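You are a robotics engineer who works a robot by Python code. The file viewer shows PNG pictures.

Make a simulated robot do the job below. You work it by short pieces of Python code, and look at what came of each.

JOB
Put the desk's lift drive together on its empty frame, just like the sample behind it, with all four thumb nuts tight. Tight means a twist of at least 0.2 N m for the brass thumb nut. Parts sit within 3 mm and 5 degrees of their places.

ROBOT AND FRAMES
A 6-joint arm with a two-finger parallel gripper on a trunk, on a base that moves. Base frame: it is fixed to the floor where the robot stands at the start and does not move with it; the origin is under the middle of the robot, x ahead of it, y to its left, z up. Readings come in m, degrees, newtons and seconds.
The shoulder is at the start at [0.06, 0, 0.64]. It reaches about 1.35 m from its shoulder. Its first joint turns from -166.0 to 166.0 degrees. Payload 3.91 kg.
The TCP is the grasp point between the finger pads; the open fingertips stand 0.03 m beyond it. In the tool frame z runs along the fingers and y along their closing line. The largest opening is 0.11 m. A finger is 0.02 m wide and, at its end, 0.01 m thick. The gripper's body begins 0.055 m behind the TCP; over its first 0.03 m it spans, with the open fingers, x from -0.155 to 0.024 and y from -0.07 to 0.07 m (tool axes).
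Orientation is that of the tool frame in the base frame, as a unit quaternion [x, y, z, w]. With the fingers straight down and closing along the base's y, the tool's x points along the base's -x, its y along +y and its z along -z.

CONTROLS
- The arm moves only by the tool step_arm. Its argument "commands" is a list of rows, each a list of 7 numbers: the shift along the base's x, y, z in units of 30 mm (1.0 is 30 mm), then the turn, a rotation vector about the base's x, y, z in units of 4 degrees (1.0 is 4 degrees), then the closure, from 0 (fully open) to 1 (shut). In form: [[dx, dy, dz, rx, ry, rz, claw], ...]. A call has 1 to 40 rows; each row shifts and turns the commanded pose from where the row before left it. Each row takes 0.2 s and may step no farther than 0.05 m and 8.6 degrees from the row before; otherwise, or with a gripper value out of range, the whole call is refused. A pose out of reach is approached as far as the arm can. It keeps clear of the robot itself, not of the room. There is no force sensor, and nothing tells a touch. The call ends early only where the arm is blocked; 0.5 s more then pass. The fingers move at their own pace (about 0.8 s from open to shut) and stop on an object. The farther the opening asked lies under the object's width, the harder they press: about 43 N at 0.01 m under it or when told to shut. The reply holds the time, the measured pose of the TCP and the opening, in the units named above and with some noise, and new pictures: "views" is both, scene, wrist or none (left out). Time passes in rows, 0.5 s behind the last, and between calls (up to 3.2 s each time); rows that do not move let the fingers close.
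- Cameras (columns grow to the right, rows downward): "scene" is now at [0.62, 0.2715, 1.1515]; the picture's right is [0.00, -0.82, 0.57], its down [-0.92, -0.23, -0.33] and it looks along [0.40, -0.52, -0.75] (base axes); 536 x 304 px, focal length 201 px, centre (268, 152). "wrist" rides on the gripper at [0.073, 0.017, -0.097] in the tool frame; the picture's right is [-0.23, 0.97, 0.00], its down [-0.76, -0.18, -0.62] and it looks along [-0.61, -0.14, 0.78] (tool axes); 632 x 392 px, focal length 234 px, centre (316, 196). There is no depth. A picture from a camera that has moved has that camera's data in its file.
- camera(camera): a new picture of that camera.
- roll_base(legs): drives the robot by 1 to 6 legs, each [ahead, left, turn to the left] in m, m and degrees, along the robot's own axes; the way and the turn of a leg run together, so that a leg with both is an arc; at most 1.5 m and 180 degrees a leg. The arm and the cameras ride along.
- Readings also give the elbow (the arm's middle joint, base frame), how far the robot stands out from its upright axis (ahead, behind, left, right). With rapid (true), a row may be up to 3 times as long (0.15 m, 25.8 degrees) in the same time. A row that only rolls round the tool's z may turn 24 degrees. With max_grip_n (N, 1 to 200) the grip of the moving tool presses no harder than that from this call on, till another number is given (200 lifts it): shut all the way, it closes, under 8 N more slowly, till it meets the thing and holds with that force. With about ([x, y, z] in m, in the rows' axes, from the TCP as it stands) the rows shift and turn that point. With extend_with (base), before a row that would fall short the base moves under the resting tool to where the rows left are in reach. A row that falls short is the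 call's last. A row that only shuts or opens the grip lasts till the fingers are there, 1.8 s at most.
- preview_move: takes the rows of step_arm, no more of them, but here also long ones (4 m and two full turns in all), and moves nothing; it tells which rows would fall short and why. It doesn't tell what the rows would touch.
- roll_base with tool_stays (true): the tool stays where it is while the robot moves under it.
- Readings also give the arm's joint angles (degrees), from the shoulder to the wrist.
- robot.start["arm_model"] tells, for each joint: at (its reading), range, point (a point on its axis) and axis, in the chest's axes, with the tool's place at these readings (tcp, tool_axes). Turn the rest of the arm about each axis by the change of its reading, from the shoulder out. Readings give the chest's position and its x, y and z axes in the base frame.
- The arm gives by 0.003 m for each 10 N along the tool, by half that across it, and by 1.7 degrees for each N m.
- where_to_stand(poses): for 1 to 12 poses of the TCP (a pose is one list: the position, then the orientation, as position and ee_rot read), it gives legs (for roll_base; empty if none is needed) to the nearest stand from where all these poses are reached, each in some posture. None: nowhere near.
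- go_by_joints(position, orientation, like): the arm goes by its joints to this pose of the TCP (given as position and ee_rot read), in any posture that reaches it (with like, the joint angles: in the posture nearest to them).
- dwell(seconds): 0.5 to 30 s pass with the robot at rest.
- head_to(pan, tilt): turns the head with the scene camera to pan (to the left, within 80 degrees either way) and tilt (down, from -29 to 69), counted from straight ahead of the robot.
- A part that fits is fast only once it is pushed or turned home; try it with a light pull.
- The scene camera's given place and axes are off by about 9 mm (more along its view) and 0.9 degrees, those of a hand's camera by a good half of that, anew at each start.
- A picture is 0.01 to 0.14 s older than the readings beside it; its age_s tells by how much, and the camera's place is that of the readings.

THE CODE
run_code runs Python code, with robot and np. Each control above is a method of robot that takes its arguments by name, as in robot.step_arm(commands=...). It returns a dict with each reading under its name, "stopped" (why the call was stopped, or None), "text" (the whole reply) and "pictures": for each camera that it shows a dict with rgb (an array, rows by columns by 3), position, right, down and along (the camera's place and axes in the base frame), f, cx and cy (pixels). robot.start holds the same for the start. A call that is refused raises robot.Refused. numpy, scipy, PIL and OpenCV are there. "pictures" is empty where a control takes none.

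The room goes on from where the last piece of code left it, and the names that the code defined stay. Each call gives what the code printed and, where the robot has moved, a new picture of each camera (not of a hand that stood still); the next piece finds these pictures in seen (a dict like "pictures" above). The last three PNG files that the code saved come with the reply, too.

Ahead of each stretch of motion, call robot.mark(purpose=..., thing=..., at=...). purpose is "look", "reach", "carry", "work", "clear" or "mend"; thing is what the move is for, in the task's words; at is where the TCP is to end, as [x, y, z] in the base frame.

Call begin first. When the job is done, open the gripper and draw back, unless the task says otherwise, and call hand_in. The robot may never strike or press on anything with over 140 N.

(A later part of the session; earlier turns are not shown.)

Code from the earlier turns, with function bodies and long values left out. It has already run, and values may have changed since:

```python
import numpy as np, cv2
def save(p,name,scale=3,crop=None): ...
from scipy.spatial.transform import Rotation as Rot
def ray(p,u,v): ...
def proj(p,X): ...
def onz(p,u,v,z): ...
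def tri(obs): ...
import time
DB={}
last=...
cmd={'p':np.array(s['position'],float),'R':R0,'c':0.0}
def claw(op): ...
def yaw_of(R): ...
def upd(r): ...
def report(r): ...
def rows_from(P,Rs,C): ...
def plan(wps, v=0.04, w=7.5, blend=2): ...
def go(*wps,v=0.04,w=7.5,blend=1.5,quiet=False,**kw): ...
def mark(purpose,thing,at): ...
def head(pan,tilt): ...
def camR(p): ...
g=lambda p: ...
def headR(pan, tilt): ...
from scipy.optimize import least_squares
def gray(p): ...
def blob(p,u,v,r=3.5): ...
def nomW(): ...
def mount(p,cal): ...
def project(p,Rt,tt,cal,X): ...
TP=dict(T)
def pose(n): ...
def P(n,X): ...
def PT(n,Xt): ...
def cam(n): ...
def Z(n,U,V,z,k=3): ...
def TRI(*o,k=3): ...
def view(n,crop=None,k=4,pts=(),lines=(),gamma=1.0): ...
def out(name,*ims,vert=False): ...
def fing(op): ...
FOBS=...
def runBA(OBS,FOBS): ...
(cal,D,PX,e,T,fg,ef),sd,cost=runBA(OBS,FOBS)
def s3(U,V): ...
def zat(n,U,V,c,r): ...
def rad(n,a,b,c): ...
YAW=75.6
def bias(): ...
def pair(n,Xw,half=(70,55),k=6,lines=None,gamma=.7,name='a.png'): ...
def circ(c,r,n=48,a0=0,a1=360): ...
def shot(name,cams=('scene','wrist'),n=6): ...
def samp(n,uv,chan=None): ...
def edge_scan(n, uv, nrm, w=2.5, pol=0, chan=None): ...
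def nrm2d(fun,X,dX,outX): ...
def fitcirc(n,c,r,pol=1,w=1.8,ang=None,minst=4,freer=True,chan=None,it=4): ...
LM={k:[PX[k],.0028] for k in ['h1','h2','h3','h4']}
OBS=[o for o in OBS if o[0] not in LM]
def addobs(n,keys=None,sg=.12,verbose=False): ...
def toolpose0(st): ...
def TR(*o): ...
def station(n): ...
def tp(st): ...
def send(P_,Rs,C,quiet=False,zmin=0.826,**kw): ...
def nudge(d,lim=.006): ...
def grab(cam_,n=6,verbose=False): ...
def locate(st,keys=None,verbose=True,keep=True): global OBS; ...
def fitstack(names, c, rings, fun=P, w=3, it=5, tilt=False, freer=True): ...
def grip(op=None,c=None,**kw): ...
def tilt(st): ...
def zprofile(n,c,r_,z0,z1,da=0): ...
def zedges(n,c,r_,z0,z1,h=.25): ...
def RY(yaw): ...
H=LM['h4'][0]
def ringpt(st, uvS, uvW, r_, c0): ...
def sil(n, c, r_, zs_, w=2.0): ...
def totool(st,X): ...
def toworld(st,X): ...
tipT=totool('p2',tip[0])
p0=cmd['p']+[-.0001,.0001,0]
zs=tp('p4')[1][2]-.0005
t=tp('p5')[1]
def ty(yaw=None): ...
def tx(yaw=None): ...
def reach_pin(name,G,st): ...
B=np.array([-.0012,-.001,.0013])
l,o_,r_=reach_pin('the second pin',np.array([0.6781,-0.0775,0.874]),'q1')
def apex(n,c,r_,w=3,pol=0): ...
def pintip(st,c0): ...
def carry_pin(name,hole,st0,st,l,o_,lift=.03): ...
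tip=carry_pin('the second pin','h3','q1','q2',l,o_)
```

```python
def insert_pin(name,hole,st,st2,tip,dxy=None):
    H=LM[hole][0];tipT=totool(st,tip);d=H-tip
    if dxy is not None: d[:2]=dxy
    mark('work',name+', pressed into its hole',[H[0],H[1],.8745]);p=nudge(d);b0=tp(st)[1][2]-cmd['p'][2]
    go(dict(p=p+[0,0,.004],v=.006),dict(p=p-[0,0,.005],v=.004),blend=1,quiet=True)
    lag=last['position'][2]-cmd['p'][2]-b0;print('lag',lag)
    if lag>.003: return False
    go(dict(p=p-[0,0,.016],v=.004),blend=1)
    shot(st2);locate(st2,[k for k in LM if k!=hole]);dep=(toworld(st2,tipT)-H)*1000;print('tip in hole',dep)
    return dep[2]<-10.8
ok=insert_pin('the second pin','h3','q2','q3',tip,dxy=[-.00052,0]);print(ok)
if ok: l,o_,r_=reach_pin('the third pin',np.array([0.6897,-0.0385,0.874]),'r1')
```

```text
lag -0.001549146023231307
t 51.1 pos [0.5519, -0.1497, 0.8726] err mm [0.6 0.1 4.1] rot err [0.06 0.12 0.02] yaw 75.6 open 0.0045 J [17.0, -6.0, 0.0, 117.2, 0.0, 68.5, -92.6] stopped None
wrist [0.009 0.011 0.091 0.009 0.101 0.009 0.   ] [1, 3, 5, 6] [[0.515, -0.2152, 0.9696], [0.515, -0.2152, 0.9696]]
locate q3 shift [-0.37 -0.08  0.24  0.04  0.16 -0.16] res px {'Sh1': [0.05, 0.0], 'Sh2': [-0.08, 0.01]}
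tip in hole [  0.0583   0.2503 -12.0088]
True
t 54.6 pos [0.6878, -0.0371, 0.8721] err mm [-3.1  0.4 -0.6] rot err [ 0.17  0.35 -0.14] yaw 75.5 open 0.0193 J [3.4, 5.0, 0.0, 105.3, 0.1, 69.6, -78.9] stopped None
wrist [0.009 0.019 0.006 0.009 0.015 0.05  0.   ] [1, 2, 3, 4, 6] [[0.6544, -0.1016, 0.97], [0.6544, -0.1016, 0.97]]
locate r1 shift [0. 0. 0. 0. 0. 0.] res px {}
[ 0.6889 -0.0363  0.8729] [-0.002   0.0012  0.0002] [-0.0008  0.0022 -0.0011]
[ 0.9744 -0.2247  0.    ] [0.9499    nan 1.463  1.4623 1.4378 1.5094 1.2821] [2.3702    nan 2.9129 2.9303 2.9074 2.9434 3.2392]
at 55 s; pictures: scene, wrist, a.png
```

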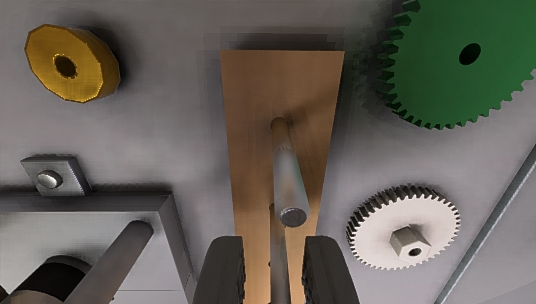

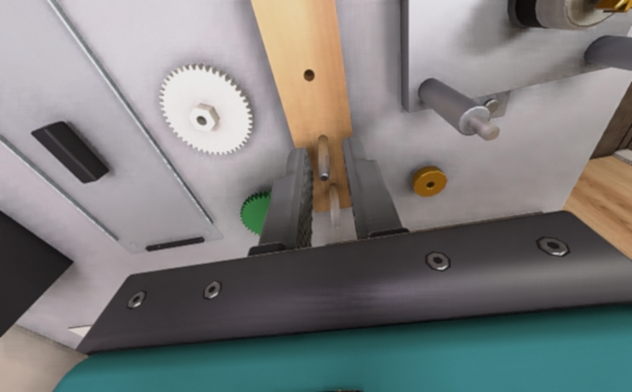

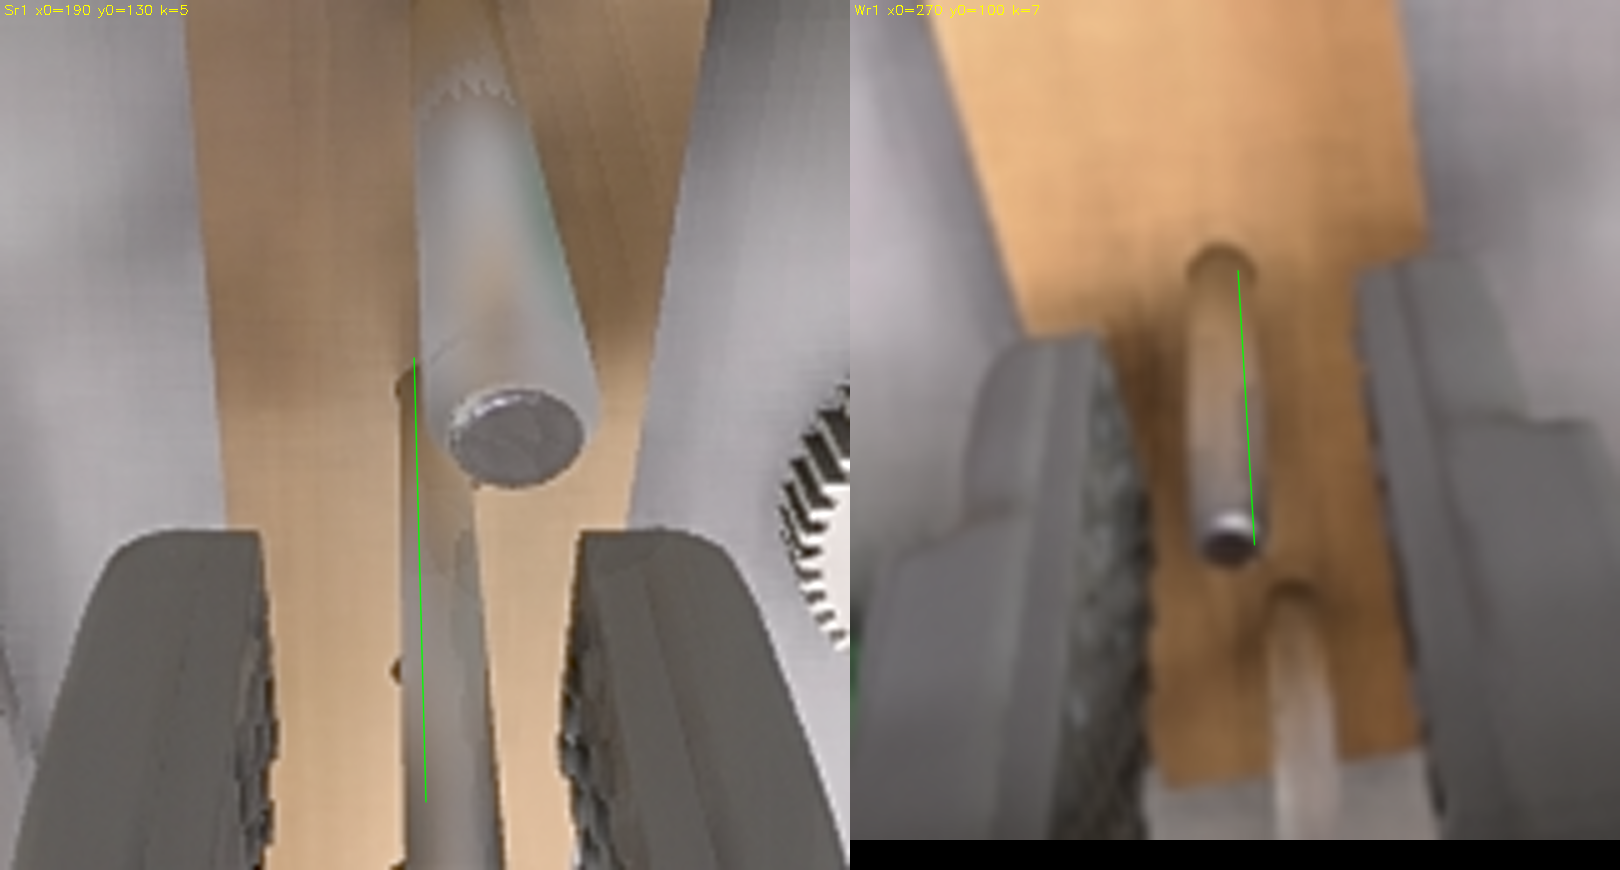

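```python
def carry_pin(name,hole,st0,st,l,o_,lift=.03,via=(),hov=.898):
    d=l*np.nanmedian(o_);p=nudge(d,.003)
    send([p,p],[RY(YAW)]*2,[claw(.016),1.0],quiet=True);assert .003<last['opening']<.006,last['opening']
    H=LM[hole][0];mark('carry',name,[H[0],H[1],.8745]);p0=cmd['p'].copy();B2=np.array([-.0004,.0002,0.0005])
    go(dict(p=p0+[0,0,lift],v=.012),*[dict(p=v_,v=.035) for v_ in via],dict(p=np.array([H[0],H[1],.906])-B2,v=.035),dict(p=np.array([H[0],H[1],hov])-B2,v=.01))
    shot(st);locate(st,[k for k in LM if k!=hole]);t=tp(st)[1];print(t,t-cmd['p'],tilt(st))
    tip,rms=pintip(st,toworld(st,[0,0,tp(st0)[1][2]-.8022]));print('tip',tip,rms,'tool',totool(st,tip),'expected z',tp(st0)[1][2]-.8022,'to hole',(H-tip)*1000)
    hs=[fitcirc(c+st,H,.003,pol=1,w=2,ang=(np.arange(-100,101,10)+(YAW if c=='S' else YAW+180))) for c in 'SW'];print([None if h is None else ((h['c']-H)*1000).round(2) for h in hs])
    pair(st,(H+tip)/2,half=(28,28),k=14,lines=[circ(H,.003),circ(tip,.0022)])
    return tip
LM.pop('mhole')
tip=carry_pin('the third pin','h2','r1','r2',l,o_)
```

```text
t 57.7 pos [0.5471, -0.1128, 0.8988] err mm [-0.8  0.1  1.3] rot err [0.01 0.37 0.02] yaw 75.6 open 0.0045 J [13.0, -8.0, 0.0, 116.4, -0.2, 71.5, -88.5] stopped None
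wrist [0.006 0.008 0.007 0.006 0.043 0.015 0.   ] [1, 2, 3, 5, 6] [[0.5121, -0.1791, 0.9949], [0.5121, -0.1791, 0.9949]]
locate r2 shift [-0.43  0.15 -0.07  0.09  0.27  0.11] res px {'Sh1': [-0.03, -0.01]}
[ 0.5467 -0.113   0.8984] [-0.0012 -0.0001  0.0009] [-0.09  0.4  -0.05]
tip [ 0.5456 -0.1164  0.8245] 0.08412917283523424 tool [0.0034 0.0002 0.0738] expected z 0.07072344341993242 to hole [  1.8968   3.7105 -10.2154]
[array([ 0.07, -0.05,  0.  ]), array([0.17, 0.35, 0.  ])]
at 58 s; pictures: scene, wrist, a.png
```

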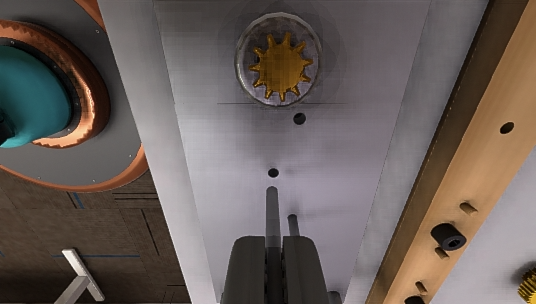

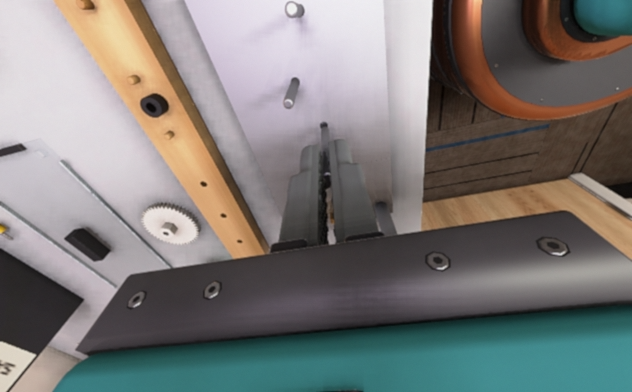

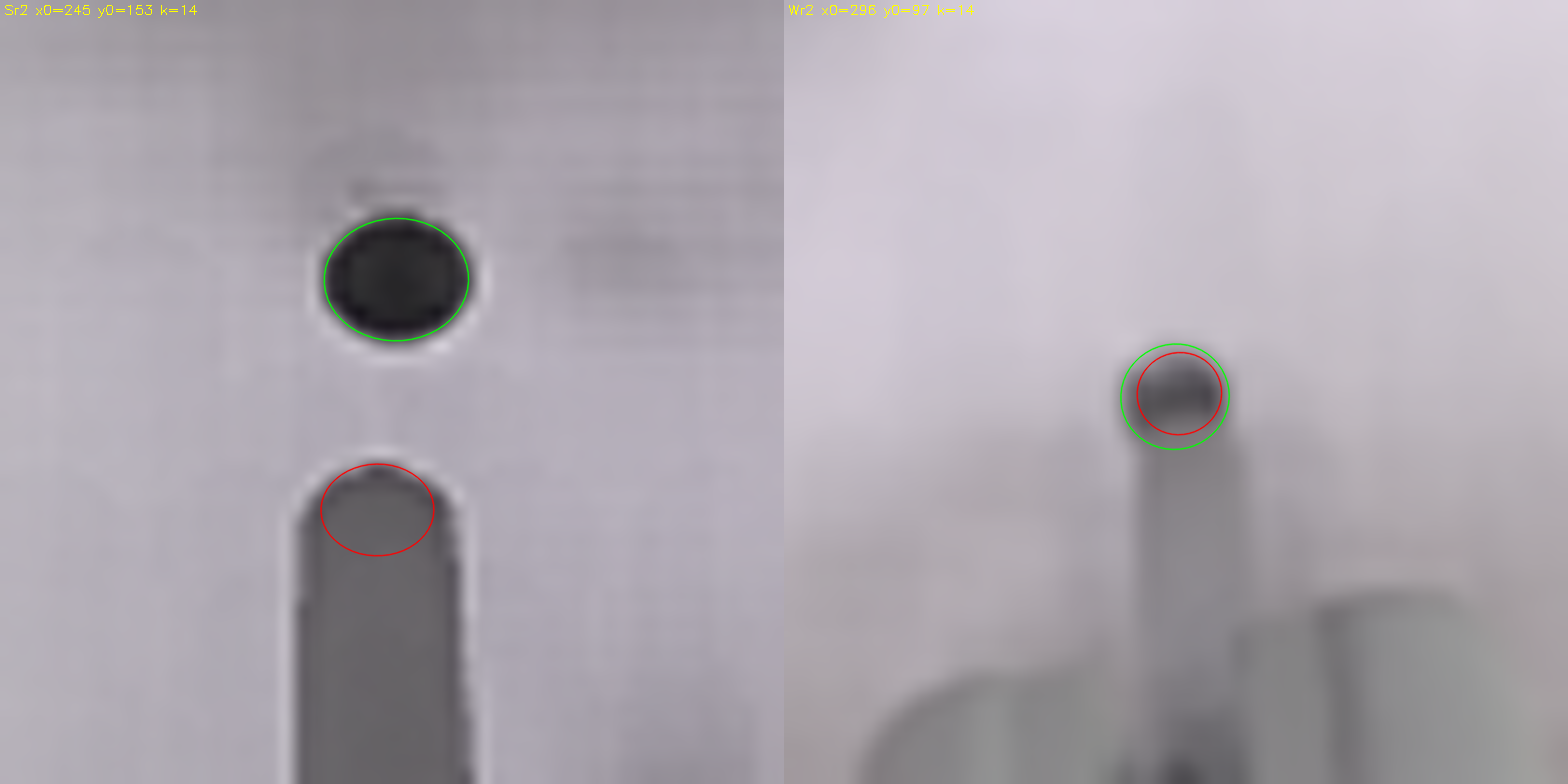

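```python
def pintip(st,c0,polW=1,useW=True):
    c=np.array(c0,float);S,W='S'+st,'W'+st
    for it in range(4):
        A=[(n,*apex(n,c,.0022,w=(4 if it==0 else 2),pol=p_)) for n,p_ in ([(S,1),(W,polW)] if useW else [(S,1)])]
        l,o_,r_=sil(S,c,.003,c[2]+np.arange(.003,.02,.002),3)
        f=lambda x:np.concatenate([((P(n,c+x*1e-3+.0022*E)-q)*nn).sum(1)[s_>1.5] for n,E,q,nn,s_ in A]+[[(x@l-np.nanmedian(o_)*1000)*10,x[2]*(0 if useW else 100)]])
        s_=least_squares(f,np.zeros(3),loss='soft_l1',f_scale=.3);c=c+s_.x*1e-3
    return c,np.sqrt(np.mean(s_.fun**2))
H=LM['h2'][0]
for kw in [dict(polW=-1),dict(useW=False)]:
    tip,rms=pintip('r2',toworld('r2',[.001,0,.0707]),**kw);print(tip,rms,totool('r2',tip),(H-tip)*1000)
    if 'polW' in kw: tipa=tip
pair('r2',(H+tipa)/2,half=(28,28),k=14,lines=[circ(H,.003),circ(tipa,.0022)])
```

```text
[ 0.5461 -0.1142  0.8277] 0.16815692980214225 [0.0011 0.0002 0.0707] [  1.3655   1.4941 -13.3505]
[ 0.5461 -0.1142  0.8277] 0.1024460435859423 [0.0011 0.0002 0.0707] [  1.3691   1.4924 -13.3495]
at 58 s; pictures: a.png
```

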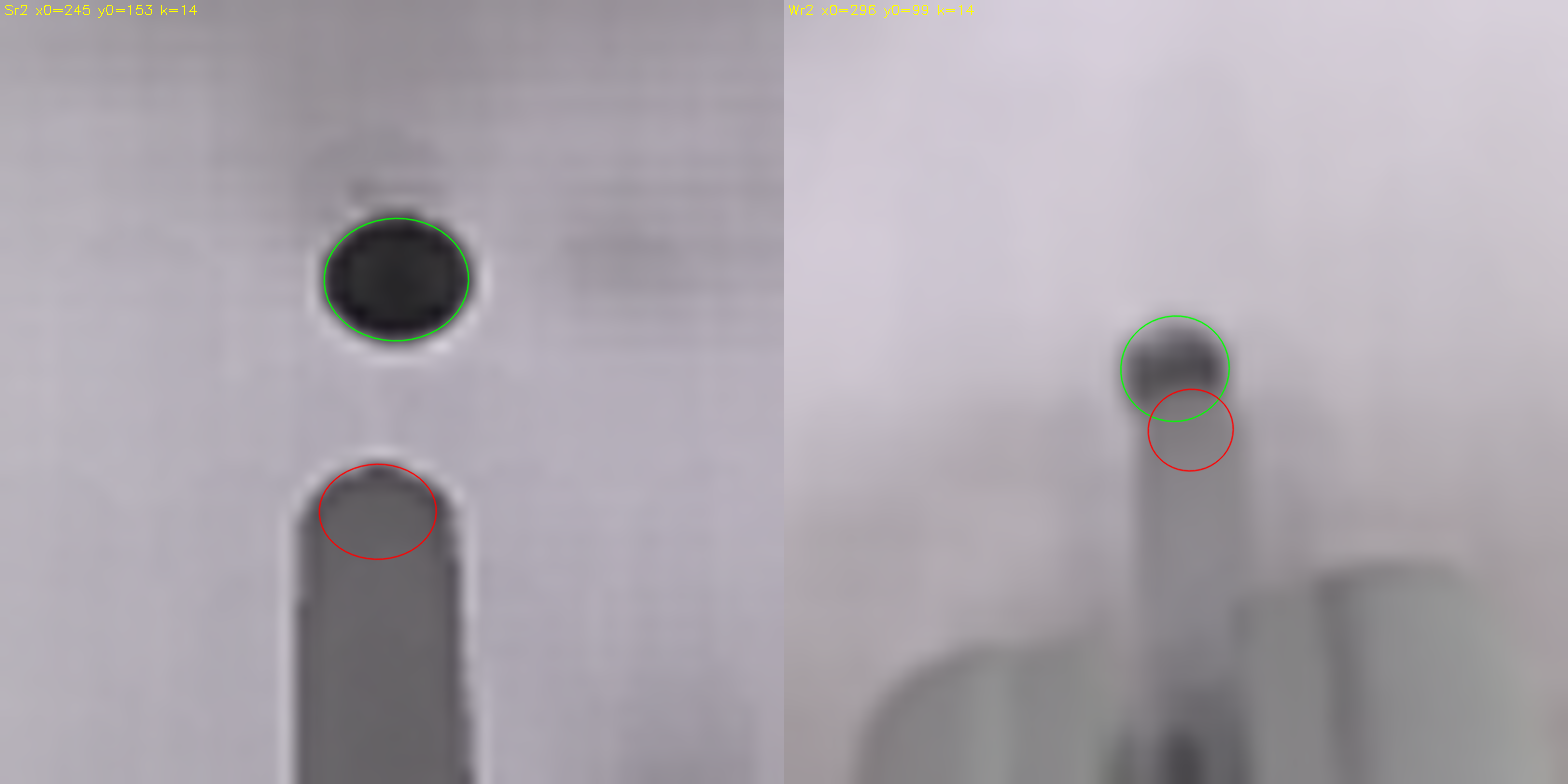

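```python
ok=insert_pin('the third pin','h2','r2','r3',tipa);print(ok)
def reach_pin(name,G,st,h=.905):
    mark('clear','the pin just set',cmd['p']+[0,0,.028]);grip(op=0.018,quiet=True)
    mark('reach',name,G);p0=cmd['p'].copy()
    go(dict(p=[p0[0],p0[1],h],v=.03),dict(p=np.r_[(G-B)[:2],h],op=.02,v=.035),dict(p=G-B,v=.02))
    shot(st);t=tp(st)[1];print(t,t-cmd['p'],t-G)
    l,o_,r_=sil('S'+st,t,.003,np.arange(.826,.846,.003),5);print(l,o_*1000,r_*1000)
    out('a.png',view('S'+st,(190,130,360,304),5,gamma=.6,lines=[P('S'+st,toworld(st,[0,0,.02])+np.array([[0,0,0],[0,0,-.04]]))]),view('W'+st,(270,100,380,220),7,lines=[P('W'+st,toworld(st,[0,0,.01])+np.array([[0,0,0],[0,0,-.048]]))]))
    return l,o_,r_
B=np.array([-.0015,.0008,.0005])
if ok: l,o_,r_=reach_pin('the fourth pin',np.array([0.700,0.001,0.874]),'s1',h=.922)
```

```text
lag 0.0031736446545403973
False
at 59 s; pictures: scene, wrist
```

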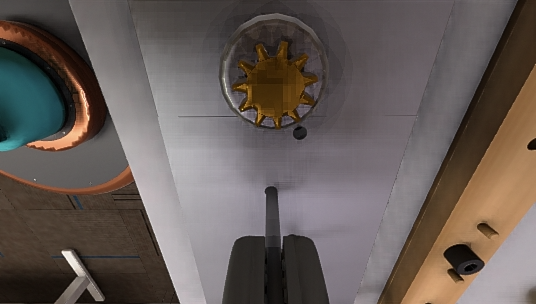

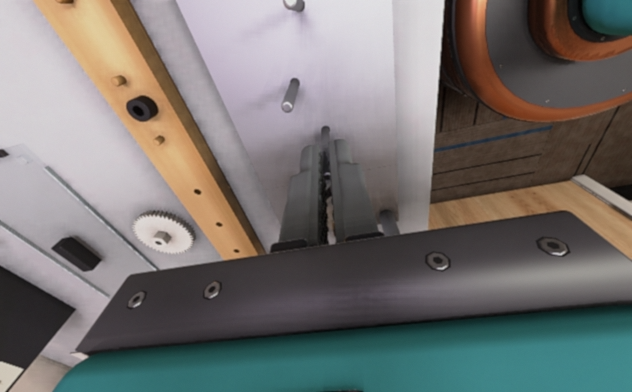

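```python
shot('r3');locate('r3',['h1']);t=tp('r3')[1];tipT=totool('r2',tipa);print(t,t-cmd['p'],'moved',(t-tp('r2')[1])*1000,'tip-hole',(toworld('r3',tipT)-H)*1000)
l,o_,r_=sil('Sr3',H,.003,np.arange(.818,.85,.003),4);print(l,o_*1000)
pair('r3',H+[0,0,.004],half=(28,28),k=14,lines=[])
```

```text
wrist [0.011 0.007 0.102 0.066 0.01  0.008 0.   ] [1, 4, 5, 6] [[0.5149, -0.1771, 0.9812], [0.5149, -0.1771, 0.9812]]
locate r3 shift [-0.44  0.43 -0.16  0.17  0.24  0.14] res px {'Sh1': [-0.03, -0.02]}
[ 0.5492 -0.1111  0.8836] [-0.0001  0.0003  0.0045] moved [  2.452    1.8505 -14.7634] tip-hole [ 0.7793 -0.0212 -1.402 ]
[ 0.9696 -0.2448  0.    ] [0.7121 0.6731 0.6831 0.8    0.7946 0.7634 0.8609 0.8059 0.8122    nan 0.8327]
at 59 s; pictures: a.png
```

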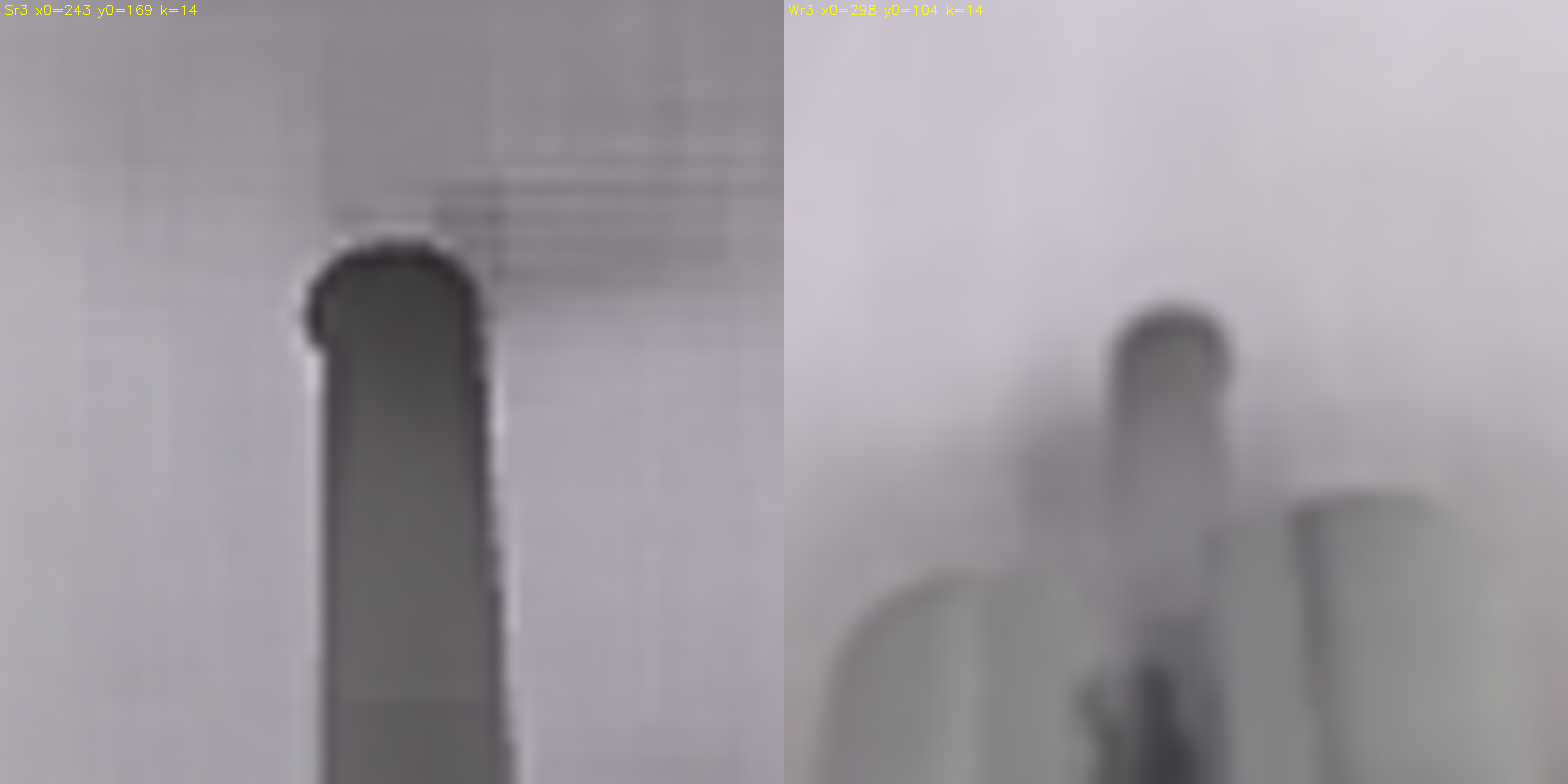

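```python
p=cmd['p']+[-.0011,.0002,0]
r=go(dict(p=p+[0,0,.001],n=1),dict(p=p-[0,0,.002],v=.002),blend=1)
lag=last['position'][2]-cmd['p'][2];print(lag)
if lag<.003:
    go(dict(p=p-[0,0,.011],v=.004),blend=1)
    shot('r4');locate('r4',['h1']);dep=(toworld('r4',tipT)-H)*1000;print('tip in hole',dep)
    if dep[2]<-11.2: l,o_,r_=reach_pin('the fourth pin',np.array([0.700,0.001,0.874]),'s1',h=.922)
```

```text
t 59.9 pos [0.5489, -0.1116, 0.8779] err mm [ 0.8 -0.4  0.8] rot err [-0.56  0.36 -0.14] yaw 75.5 open 0.0045 J [12.6, -7.4, 0.0, 118.0, -0.6, 69.2, -87.9] stopped None
0.0007504936931989059
t 61.0 pos [0.5486, -0.1118, 0.8726] err mm [ 0.5 -0.6  4.5] rot err [-0.26  0.16  0.02] yaw 75.6 open 0.0045 J [12.8, -7.3, 0.0, 118.5, -0.3, 68.5, -88.3] stopped None
locate r4 shift [-0.31 -0.05  0.   -0.03  0.14  0.05] res px {'Sh1': [-0.02, 0.01]}
tip in hole [ -0.0821   0.1878 -11.9891]
t 65.0 pos [0.7, -0.003, 0.8734] err mm [-1.5 -3.2 -0.1] rot err [ 0.15  0.19 -0.14] yaw 75.5 open 0.0196 J [0.1, 5.8, 0.0, 104.1, 0.1, 69.8, -75.7] stopped None
wrist [0.008 0.008 0.007 0.006 0.006 0.083 0.   ] [1, 2, 3, 4, 6] [[0.6644, -0.0659, 0.9708], [0.6644, -0.0659, 0.9708]]
[ 0.7001 -0.0013  0.8742] [-0.0014 -0.0015  0.0007] [ 0.0001 -0.0023  0.0002]
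[ 0.9746 -0.2239  0.    ] [0.9329 0.8973 0.8819 0.9093 0.948  0.9154 0.6353] [3.1013 3.0584 3.0344 3.0456 3.0855 3.0437 3.3874]
at 65 s; pictures: scene, wrist, a.png
```

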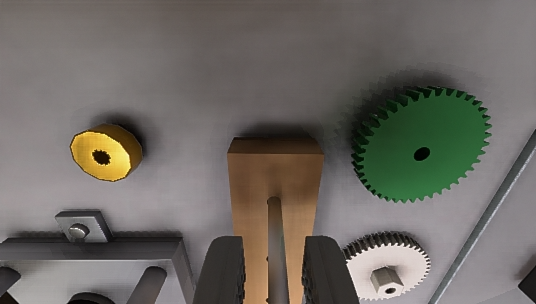

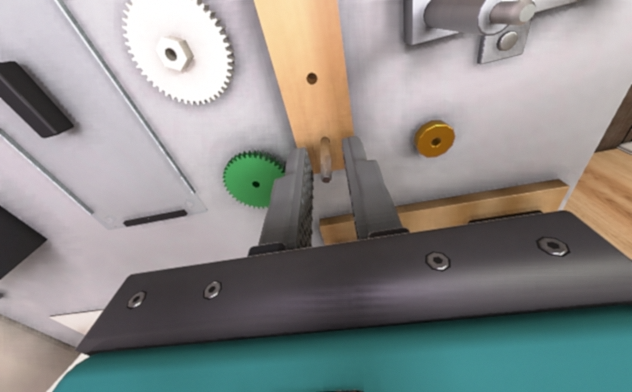

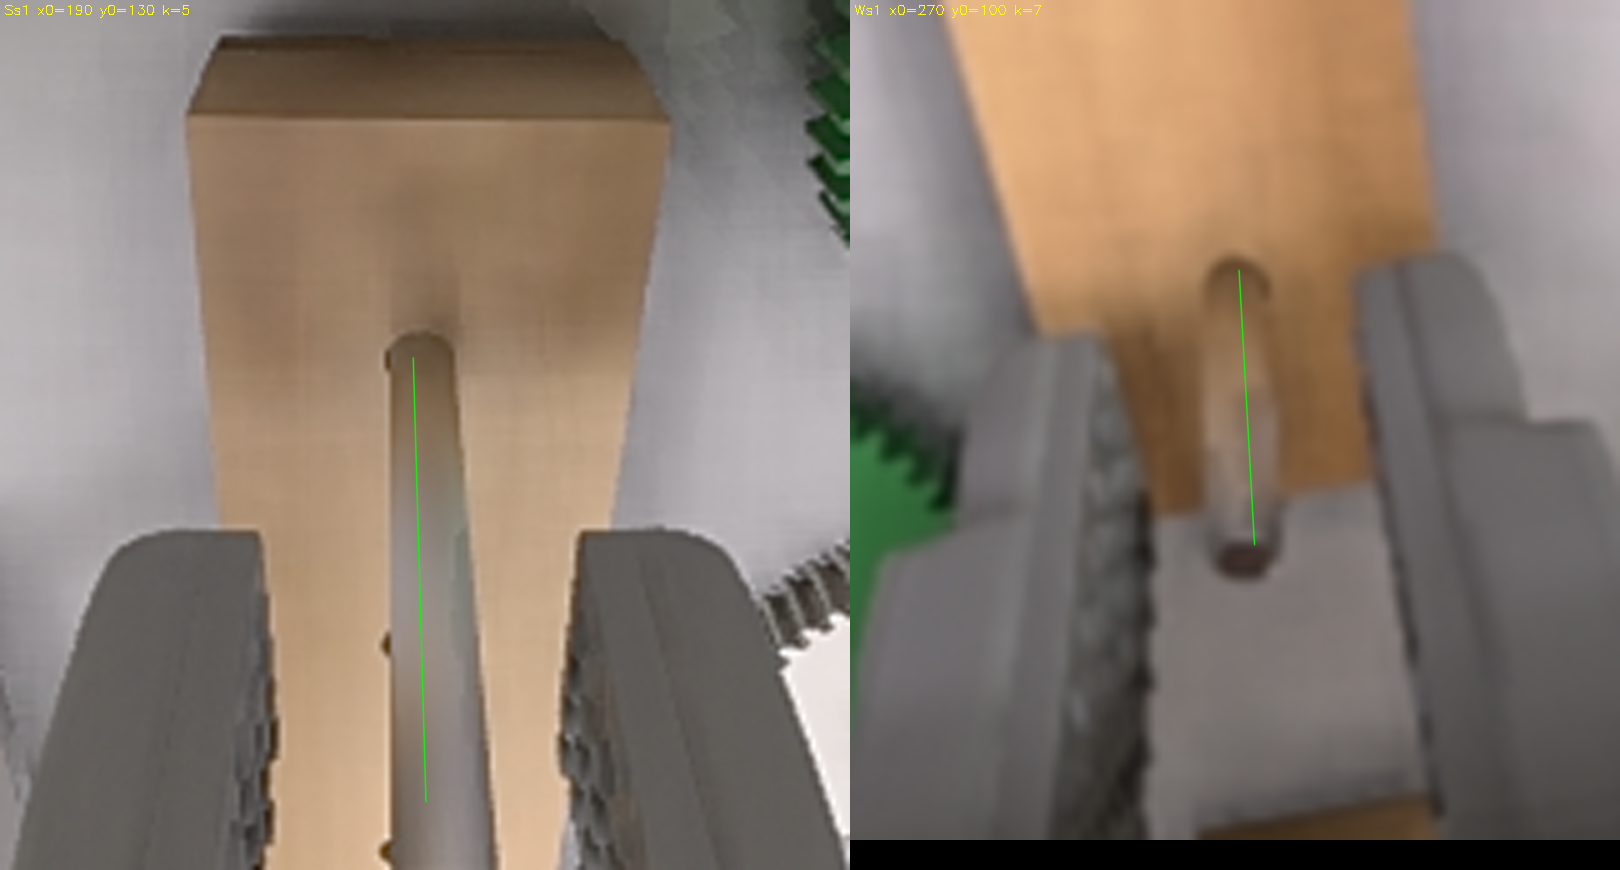

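```python
tip=carry_pin('the fourth pin','h1','s1','s2',l,o_,via=[[0.668,-0.062,.906],[0.62,-0.085,.906]],hov=.897)
H=LM['h1'][0]
for kw in [dict(polW=-1),dict(useW=False)]:
    t_,rms=pintip('s2',toworld('s2',[-.001,0,.072]),**kw);print(t_,rms,totool('s2',t_),(H-t_)*1000)
```

```text
t 68.4 pos [0.5676, -0.0861, 0.8973] err mm [-1.1 -1.3  0.8] rot err [-0.17  0.23  0.02] yaw 75.6 open 0.0045 J [9.5, -6.4, 0.0, 115.0, -0.3, 71.4, -85.0] stopped None
locate s2 shift [-0.46  0.08  0.    0.06  0.26 -0.1 ] res px {'Wh2': [0.04, -0.01]}
[ 0.5681 -0.0856  0.898 ] [-0.0007 -0.0008  0.0015] [-0.15  0.33 -0.02]
tip [ 0.5673 -0.0879  0.8214] 0.11695528793141735 tool [0.0021 0.0001 0.0767] expected z 0.07195880665481236 to hole [ 0.9823  3.3472 -6.9475]
[array([ 0.31, -0.17,  0.  ]), array([ 0.01, -0.16,  0.  ])]
[ 0.568  -0.0849  0.8258] 0.41948272122395835 [-0.001   0.0002  0.0722] [  0.2795   0.3236 -11.4304]
[ 0.5681 -0.0848  0.826 ] 0.08750614149762168 [-0.0011  0.0002  0.072 ] [  0.2533   0.2067 -11.6032]
at 68 s; pictures: scene, wrist, a.png
```

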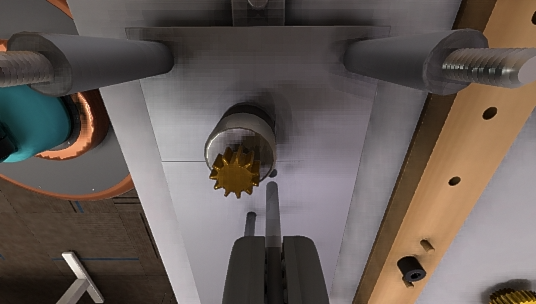

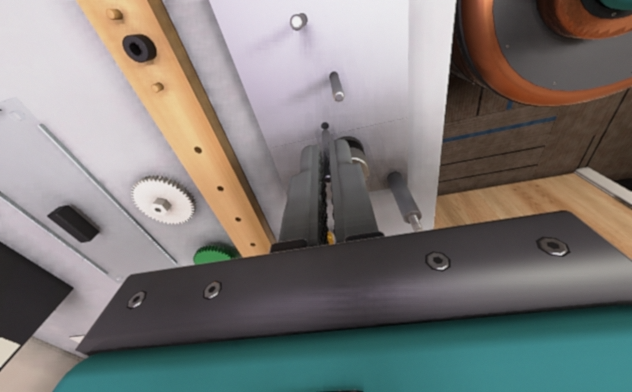

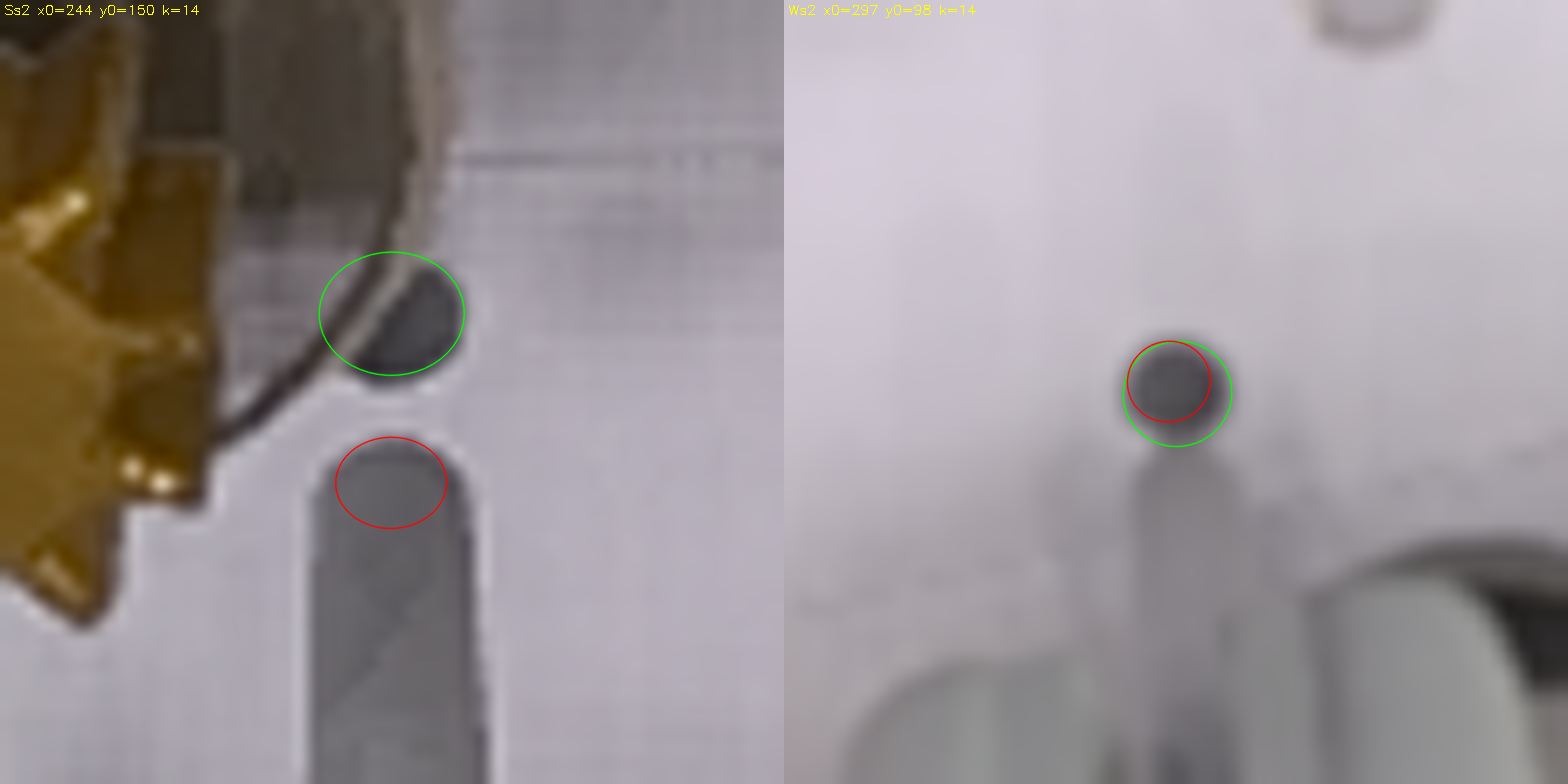

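```python
tipa,_=pintip('s2',toworld('s2',[-.001,0,.072]),useW=False)
HOLE={k:LM[k][0].copy() for k in ['h1','h2','h3','h4']}
OBS=[o for o in OBS if not(o[1]=='Ws2')]
LM={'h1':LM['h1']}
ok=insert_pin('the fourth pin','h1','s2','s3',tipa,dxy=[.0001,-.00005]);print(ok)
pair('s3',H+[0,0,.02],half=(70,55),k=6)
```

```text
lag -0.0014123549832836257
t 70.8 pos [0.568, -0.0857, 0.8726] err mm [-0.8 -0.9  3.7] rot err [-0.17  0.23  0.02] yaw 75.6 open 0.0045 J [9.5, -5.8, 0.0, 116.9, -0.3, 68.7, -85.0] stopped None
locate s3 shift [0. 0. 0. 0. 0. 0.] res px {}
tip in hole [ -0.398   -0.0002 -12.6525]
True
at 71 s; pictures: scene, wrist, a.png
```

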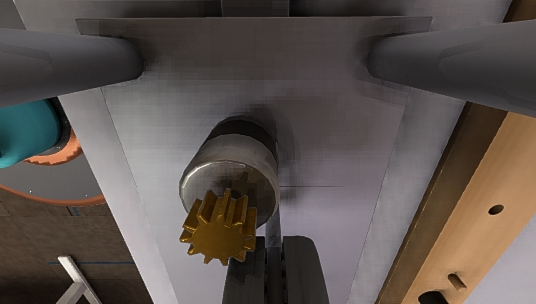

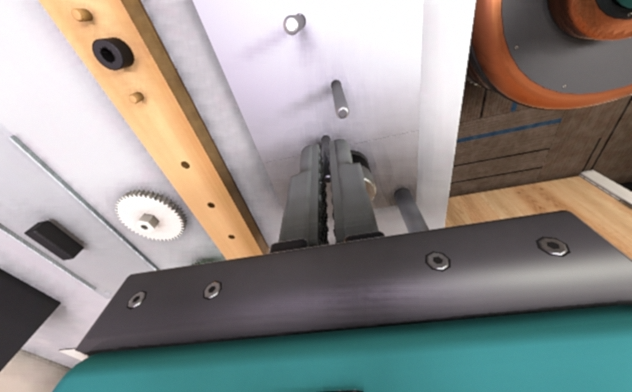

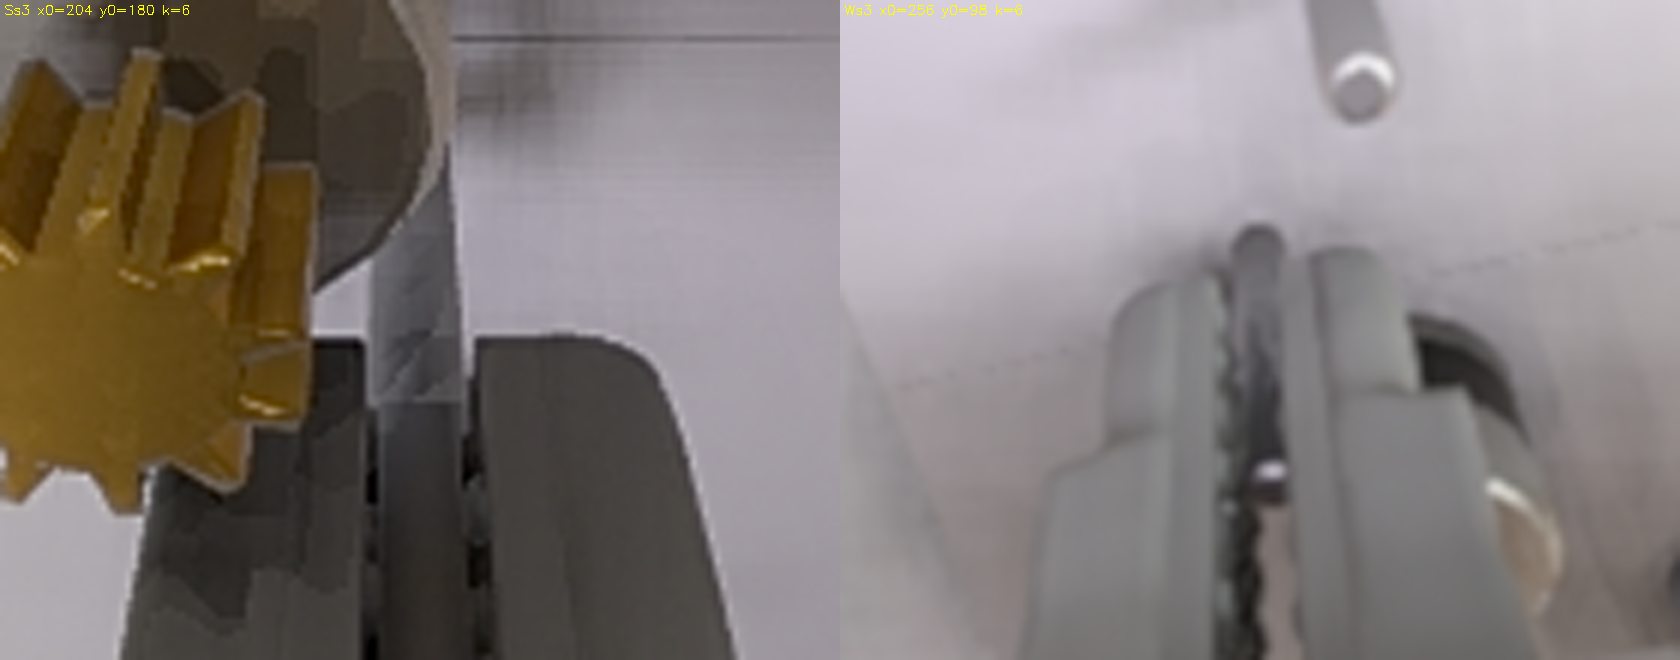

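```python
def meas(n,c,r_,kind,w=2.5,chan=None):
    o=cam(n)['position']
    if (np.asarray(c)-o)@cam(n)['along']<0.015: return None
    a0=np.degrees(np.arctan2(o[1]-c[1],o[0]-c[0]))
    if kind=='hole':
        f_=fitcirc(n,c,r_,pol=1,w=w,it=5,chan=chan);ok=f_ and f_['frac']>.8 and f_['rms']<.2 and abs(f_['r']-r_)<.0006
    else:
        if np.hypot(*(o-c)[:2])<2*r_+.01: return None
        f_=fitcirc(n,c,r_,pol=1,w=w,it=5,ang=a0+np.arange(-75,76,7.5),freer=False,chan=chan,minst=3);ok=f_ and f_['frac']>.8 and f_['rms']<.2
    return f_ if ok and np.linalg.norm(f_['c']-c)<.004 else None
u_=np.array([np.cos(np.radians(YAW)),np.sin(np.radians(YAW)),0]);w_=np.array([u_[1],-u_[0],0])
good=['m1','m3','m4','m5','m6','p1','p2','p3','p4','q1','q2','q3','r2','r3','r4']
cand={}
for i,c in enumerate([(0.6683,-0.1162),(0.6790,-0.0770),(0.6893,-0.0383),(0.6997,0.0003)]): cand['rk%d'%i]=[np.r_[c,.8158],.0032,'hole']
for k in ['FR','BR','FL','BL']: cand['post'+k]=[np.r_[PX['stud'+k][:2],.8142],.006,'base']
avail={'rk0':['p2','p3','p4','q1','q2','q3','r1','r2','r3','r4','s1','s2','s3'],'rk1':['q2','q3','r1','r2','r3','r4','s1','s2','s3'],'rk2':['r2','r3','r4','s1','s2','s3'],'rk3':['s2','s3']}
for k,(c,r_,kind) in cand.items():
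    o=[]
    for st in avail.get(k,good+['r1','s1','s2','s3']):
        for ch in 'SW':
            f_=meas(ch+st,c,r_,kind,w=3)
            if f_: o.append((ch+st,*f_['uv'],f_['c'],f_['r']))
    print(k,[(x[0],((x[3]-c)*1000)[:2].round(1).tolist(),round(x[4]*1000,1)) for x in o])
    cand[k].append(o)
```

```text
rk0 [('Wp3', [1.7, 2.2], np.float64(2.6)), ('Wp4', [1.9, 2.4], np.float64(2.6)), ('Wq1', [1.1, 1.8], np.float64(3.1)), ('Sq2', [0.8, 1.5], np.float64(3.2)), ('Wq3', [1.4, 1.9], np.float64(2.7)), ('Sr2', [1.4, 0.5], np.float64(3.2)), ('Wr2', [1.5, 1.1], np.float64(2.7)), ('Wr3', [1.2, 0.7], np.float64(2.7)), ('Wr4', [1.8, 1.2], np.float64(2.7)), ('Ss2', [1.5, -0.1], np.float64(3.2)), ('Ws2', [1.8, 0.6], np.float64(2.9)), ('Ss3', [1.1, 0.6], np.float64(3.2)), ('Ws3', [1.4, 1.0], np.float64(2.9))]
rk1 [('Wr1', [0.6, 1.1], np.float64(3.1)), ('Wr2', [1.7, 0.7], np.float64(2.7)), ('Wr3', [1.3, 0.2], np.float64(2.7)), ('Wr4', [2.0, 0.8], np.float64(2.7)), ('Ss2', [1.8, -0.5], np.float64(3.2)), ('Ws2', [2.0, 0.2], np.float64(2.7)), ('Ws3', [1.6, 0.4], np.float64(2.7))]
rk2 [('Wr3', [1.9, 0.2], np.float64(2.6)), ('Ws1', [1.2, -0.1], np.float64(3.1)), ('Ws2', [2.8, 0.4], np.float64(2.6)), ('Ws3', [2.2, 0.6], np.float64(2.6))]
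rk3 [('Ws2', [3.2, 0.7], np.float64(2.7))]
postFR [('Sm1', [0.8, 0.6], np.float64(6.0)), ('Sm3', [0.9, 0.8], np.float64(6.0)), ('Sp2', [1.1, 1.3], np.float64(6.0)), ('Wp2', [0.9, 0.6], np.float64(6.0)), ('Sp3', [1.1, 1.1], np.float64(6.0)), ('Wp3', [1.0, 0.5], np.float64(6.0)), ('Sp4', [1.0, 1.1], np.float64(6.0)), ('Wp4', [0.9, 0.5], np.float64(6.0)), ('Sq2', [1.1, 1.1], np.float64(6.0))]
postBR [('Sp2', [0.2, 1.7], np.float64(6.0)), ('Wp2', [0.1, 0.8], np.float64(6.0)), ('Sp3', [0.3, 1.5], np.float64(6.0)), ('Wp3', [0.3, 0.8], np.float64(6.0)), ('Sp4', [0.3, 1.5], np.float64(6.0)), ('Wp4', [0.3, 0.8], np.float64(6.0))]
postFL [('Wm1', [0.8, 0.7], np.float64(6.0)), ('Wm3', [0.9, 1.0], np.float64(6.0)), ('Wm4', [0.8, 1.3], np.float64(6.0)), ('Wq1', [0.8, 0.9], np.float64(6.0)), ('Wq2', [1.1, 1.0], np.float64(6.0)), ('Wr3', [1.0, 0.1], np.float64(6.0)), ('Wr4', [0.8, 1.0], np.float64(6.0)), ('Wr1', [0.7, 0.9], np.float64(6.0)), ('Ss1', [1.0, 0.1], np.float64(6.0)), ('Ws2', [0.9, 0.4], np.float64(6.0)), ('Ws3', [0.7, 0.5], np.float64(6.0))]
postBL [('Wp1', [0.5, 0.8], np.float64(6.0)), ('Wq1', [0.5, 0.8], np.float64(6.0)), ('Sr1', [0.5, 0.7], np.float64(6.0)), ('Wr1', [0.5, 0.8], np.float64(6.0)), ('Ss1', [0.7, 0.6], np.float64(6.0))]
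at 71 s; pictures: none, as the robot has not moved
```

```python
OBS=[o for o in OBS if o[0] not in cand]
for k,(c,r_,kind,o) in cand.items():
    if len(o)>=4: OBS+=[(k,x[0],x[1],x[2],.25 if kind=='hole' else .35) for x in o]
OBS=[o for o in OBS if not (o[0]=='h4' and o[1]=='Wp2') and not (o[0]=='h1' and o[1]=='Wp2')]
t0=time.time();(cal,D,PXn,e,T,fg,ef),sd,cost=runBA(OBS,FOBS);print(time.time()-t0)
print(cost,np.sqrt((e**2).mean()),len(OBS));print(cal.reshape(2,8),sd,fg);print((D*[1000,1000,1000,57,57,57]).std(0),(D*[1000,1000,1000,57,57,57]).mean(0))
CAL=cal;TP.update(T);PX.update(PXn)
for k in PXn: print(k,PX[k])
for o,ee in zip(OBS,e):
    if np.abs(ee).max()>2.5*o[4]: print(o[:2],ee)
```

```text
19.9683620929718
74.30605339275935 0.2161694377286603 210
[[-0.0055  0.0018  0.0074  0.0029 -0.0105 -0.0002  0.      0.    ]
 [-0.0013 -0.0059  0.0084 -0.002  -0.0026  0.0042  0.      0.    ]] [0.0002 0.0003 0.0002 0.001  0.0007 0.0008 0.0001 0.0002 0.0003 0.001  0.0009 0.0006] [-0.0004  0.0008  0.0012]
[0.1952 0.3415 0.2427 0.0209 0.0326 0.0404] [ 0.0035  0.0191 -0.0097 -0.0009 -0.0003  0.0095]
black1 [ 0.6444 -0.1835  0.8255]
black2 [ 0.6314 -0.2665  0.8241]
blue [ 0.8127 -0.4639  0.8158]
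boxFL [ 1.0191 -0.0281  0.8032]
boxFR [ 0.9568 -0.2895  0.7979]
green [0.7658 0.0088 0.8161]
h1 [ 0.5686 -0.0845  0.8145]
h2 [ 0.5479 -0.1126  0.8144]
h3 [ 0.5514 -0.1495  0.8143]
h4 [ 0.5293 -0.1816  0.8142]
mhole [ 0.5632 -0.056   0.8142]
nutA [0.6321 0.0395 0.812 ]
nutB [ 0.8377 -0.281   0.8107]
nutC [0.986  0.1997 0.8132]
nutD [0.9972 0.2762 0.8117]
orange [ 0.6121 -0.3451  0.8344]
postBL [ 0.6203 -0.0356  0.8143]
postBR [ 0.5663 -0.2447  0.8138]
postFL [ 0.535  -0.0135  0.8144]
postFR [ 0.4813 -0.2229  0.8139]
red [ 0.6127 -0.3094  0.8437]
rk0 [ 0.6694 -0.1148  0.8166]
rk1 [ 0.68   -0.0763  0.8168]
rk2 [ 0.6904 -0.0383  0.8175]
white [ 0.7536 -0.0854  0.8167]
yellow [ 0.7505 -0.2884  0.8147]
at 71 s; pictures: none, as the robot has not moved
```

```python
for k in HOLE: HOLE[k]=PX[k].copy()
LM={k:[PX[k],.003,'hole'] for k in ['rk0','rk1','rk2']}
LM.update({k:[PX[k],.006,'base'] for k in ['postFL','postFR','postBL','postBR']})
LM.update({k:[PX[k],.0031,'base'] for k in ['h1','h2','h3','h4']})
def locate(st,keys=None,verbose=True,skip=()):
    R0_,t0=toolpose0(st);TP[st]=(R0_,t0)
    for it in range(2):
        obs=[]
        for n in ['S'+st,'W'+st]:
            for k in (LM if keys is None else keys):
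                if k in skip or (n[0],k) in skip: continue
                c,r_,kind=LM[k][:3];f_=meas(n,c,r_,kind,w=3 if it==0 else 2)
                if f_ and np.linalg.norm(f_['c']-c)<(.003 if it==0 else .0012): obs.append((k,n,*f_['uv'],.25 if kind=='hole' else .35))
        def f(x):
            R=Rot.from_rotvec(x[3:]*1e-3).as_matrix()@R0_;t=t0+x[:3]*1e-3
            return np.r_[np.ravel([(project(DB[n],R,t,CAL,LM[k][0])-[u,v])/sg for k,n,u,v,sg in obs]),x/[.5,.5,.5,1.2,1.2,1.2]]
        s_=least_squares(f,np.zeros(6),loss='soft_l1');x=s_.x
        TP[st]=(Rot.from_rotvec(x[3:]*1e-3).as_matrix()@R0_,t0+x[:3]*1e-3)
    if verbose: print('locate',st,'shift',x.round(2),{n[0]+k:(e_*sg).round(1).tolist() for (k,n,_,_,sg),e_ in zip(obs,s_.fun[:-6].reshape(-1,2))},'pos',TP[st][1],'bias',((TP[st][1]-DB['W'+st]['cmd'])*1000).round(1))
    return TP[st]
B=np.array([-.001,0,.001])
def reach(name,G,st,op,rel,h=.905,yaw=None,via=(),relname='the part just set',zpre=None):
    mark('clear',relname,[*cmd['p'][:2],h]);grip(op=rel,quiet=True)
    mark('reach',name,G);p0=cmd['p'].copy();yaw=YAW if yaw is None else yaw
    go(dict(p=[p0[0],p0[1],h],v=.03),*[dict(p=v_,v=.04) for v_ in via],dict(p=np.r_[(G-B)[:2],h if zpre is None else zpre],op=op,yaw=yaw,v=.04),dict(p=G-B,v=.02))
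    shot(st);locate(st)
reach('the first black spacer',np.array([.6444,-.1835,.851]),'b1',.03,.018,relname='the fourth pin',zpre=.89)
c=PX['black1'];pair('b1',c,half=(55,45),k=8,lines=[circ(c,.007),circ(c,.0033),circ(c-[0,0,.009],.007)])
```

```text
t 73.5 pos [0.644, -0.1858, 0.85] err mm [-1.4 -2.3  0. ] rot err [ 0.01  0.37 -0.14] yaw 75.5 open 0.0294 J [17.6, 4.0, 0.0, 108.9, -0.1, 67.0, -93.2] stopped None
locate b1 shift [-0.12  0.38  0.   -0.35 -0.41  0.33] {'Sh4': [-0.4, 0.0], 'Wrk0': [0.5, 0.4], 'Wh1': [-0.2, -0.3], 'Wh2': [-0.2, -0.2], 'Wh3': [-0.3, -0.1], 'Wh4': [-0.1, -0.2]} pos [ 0.6438 -0.185   0.8503] bias [-1.6 -1.5  0.3]
at 73 s; pictures: scene, wrist, a.png
```

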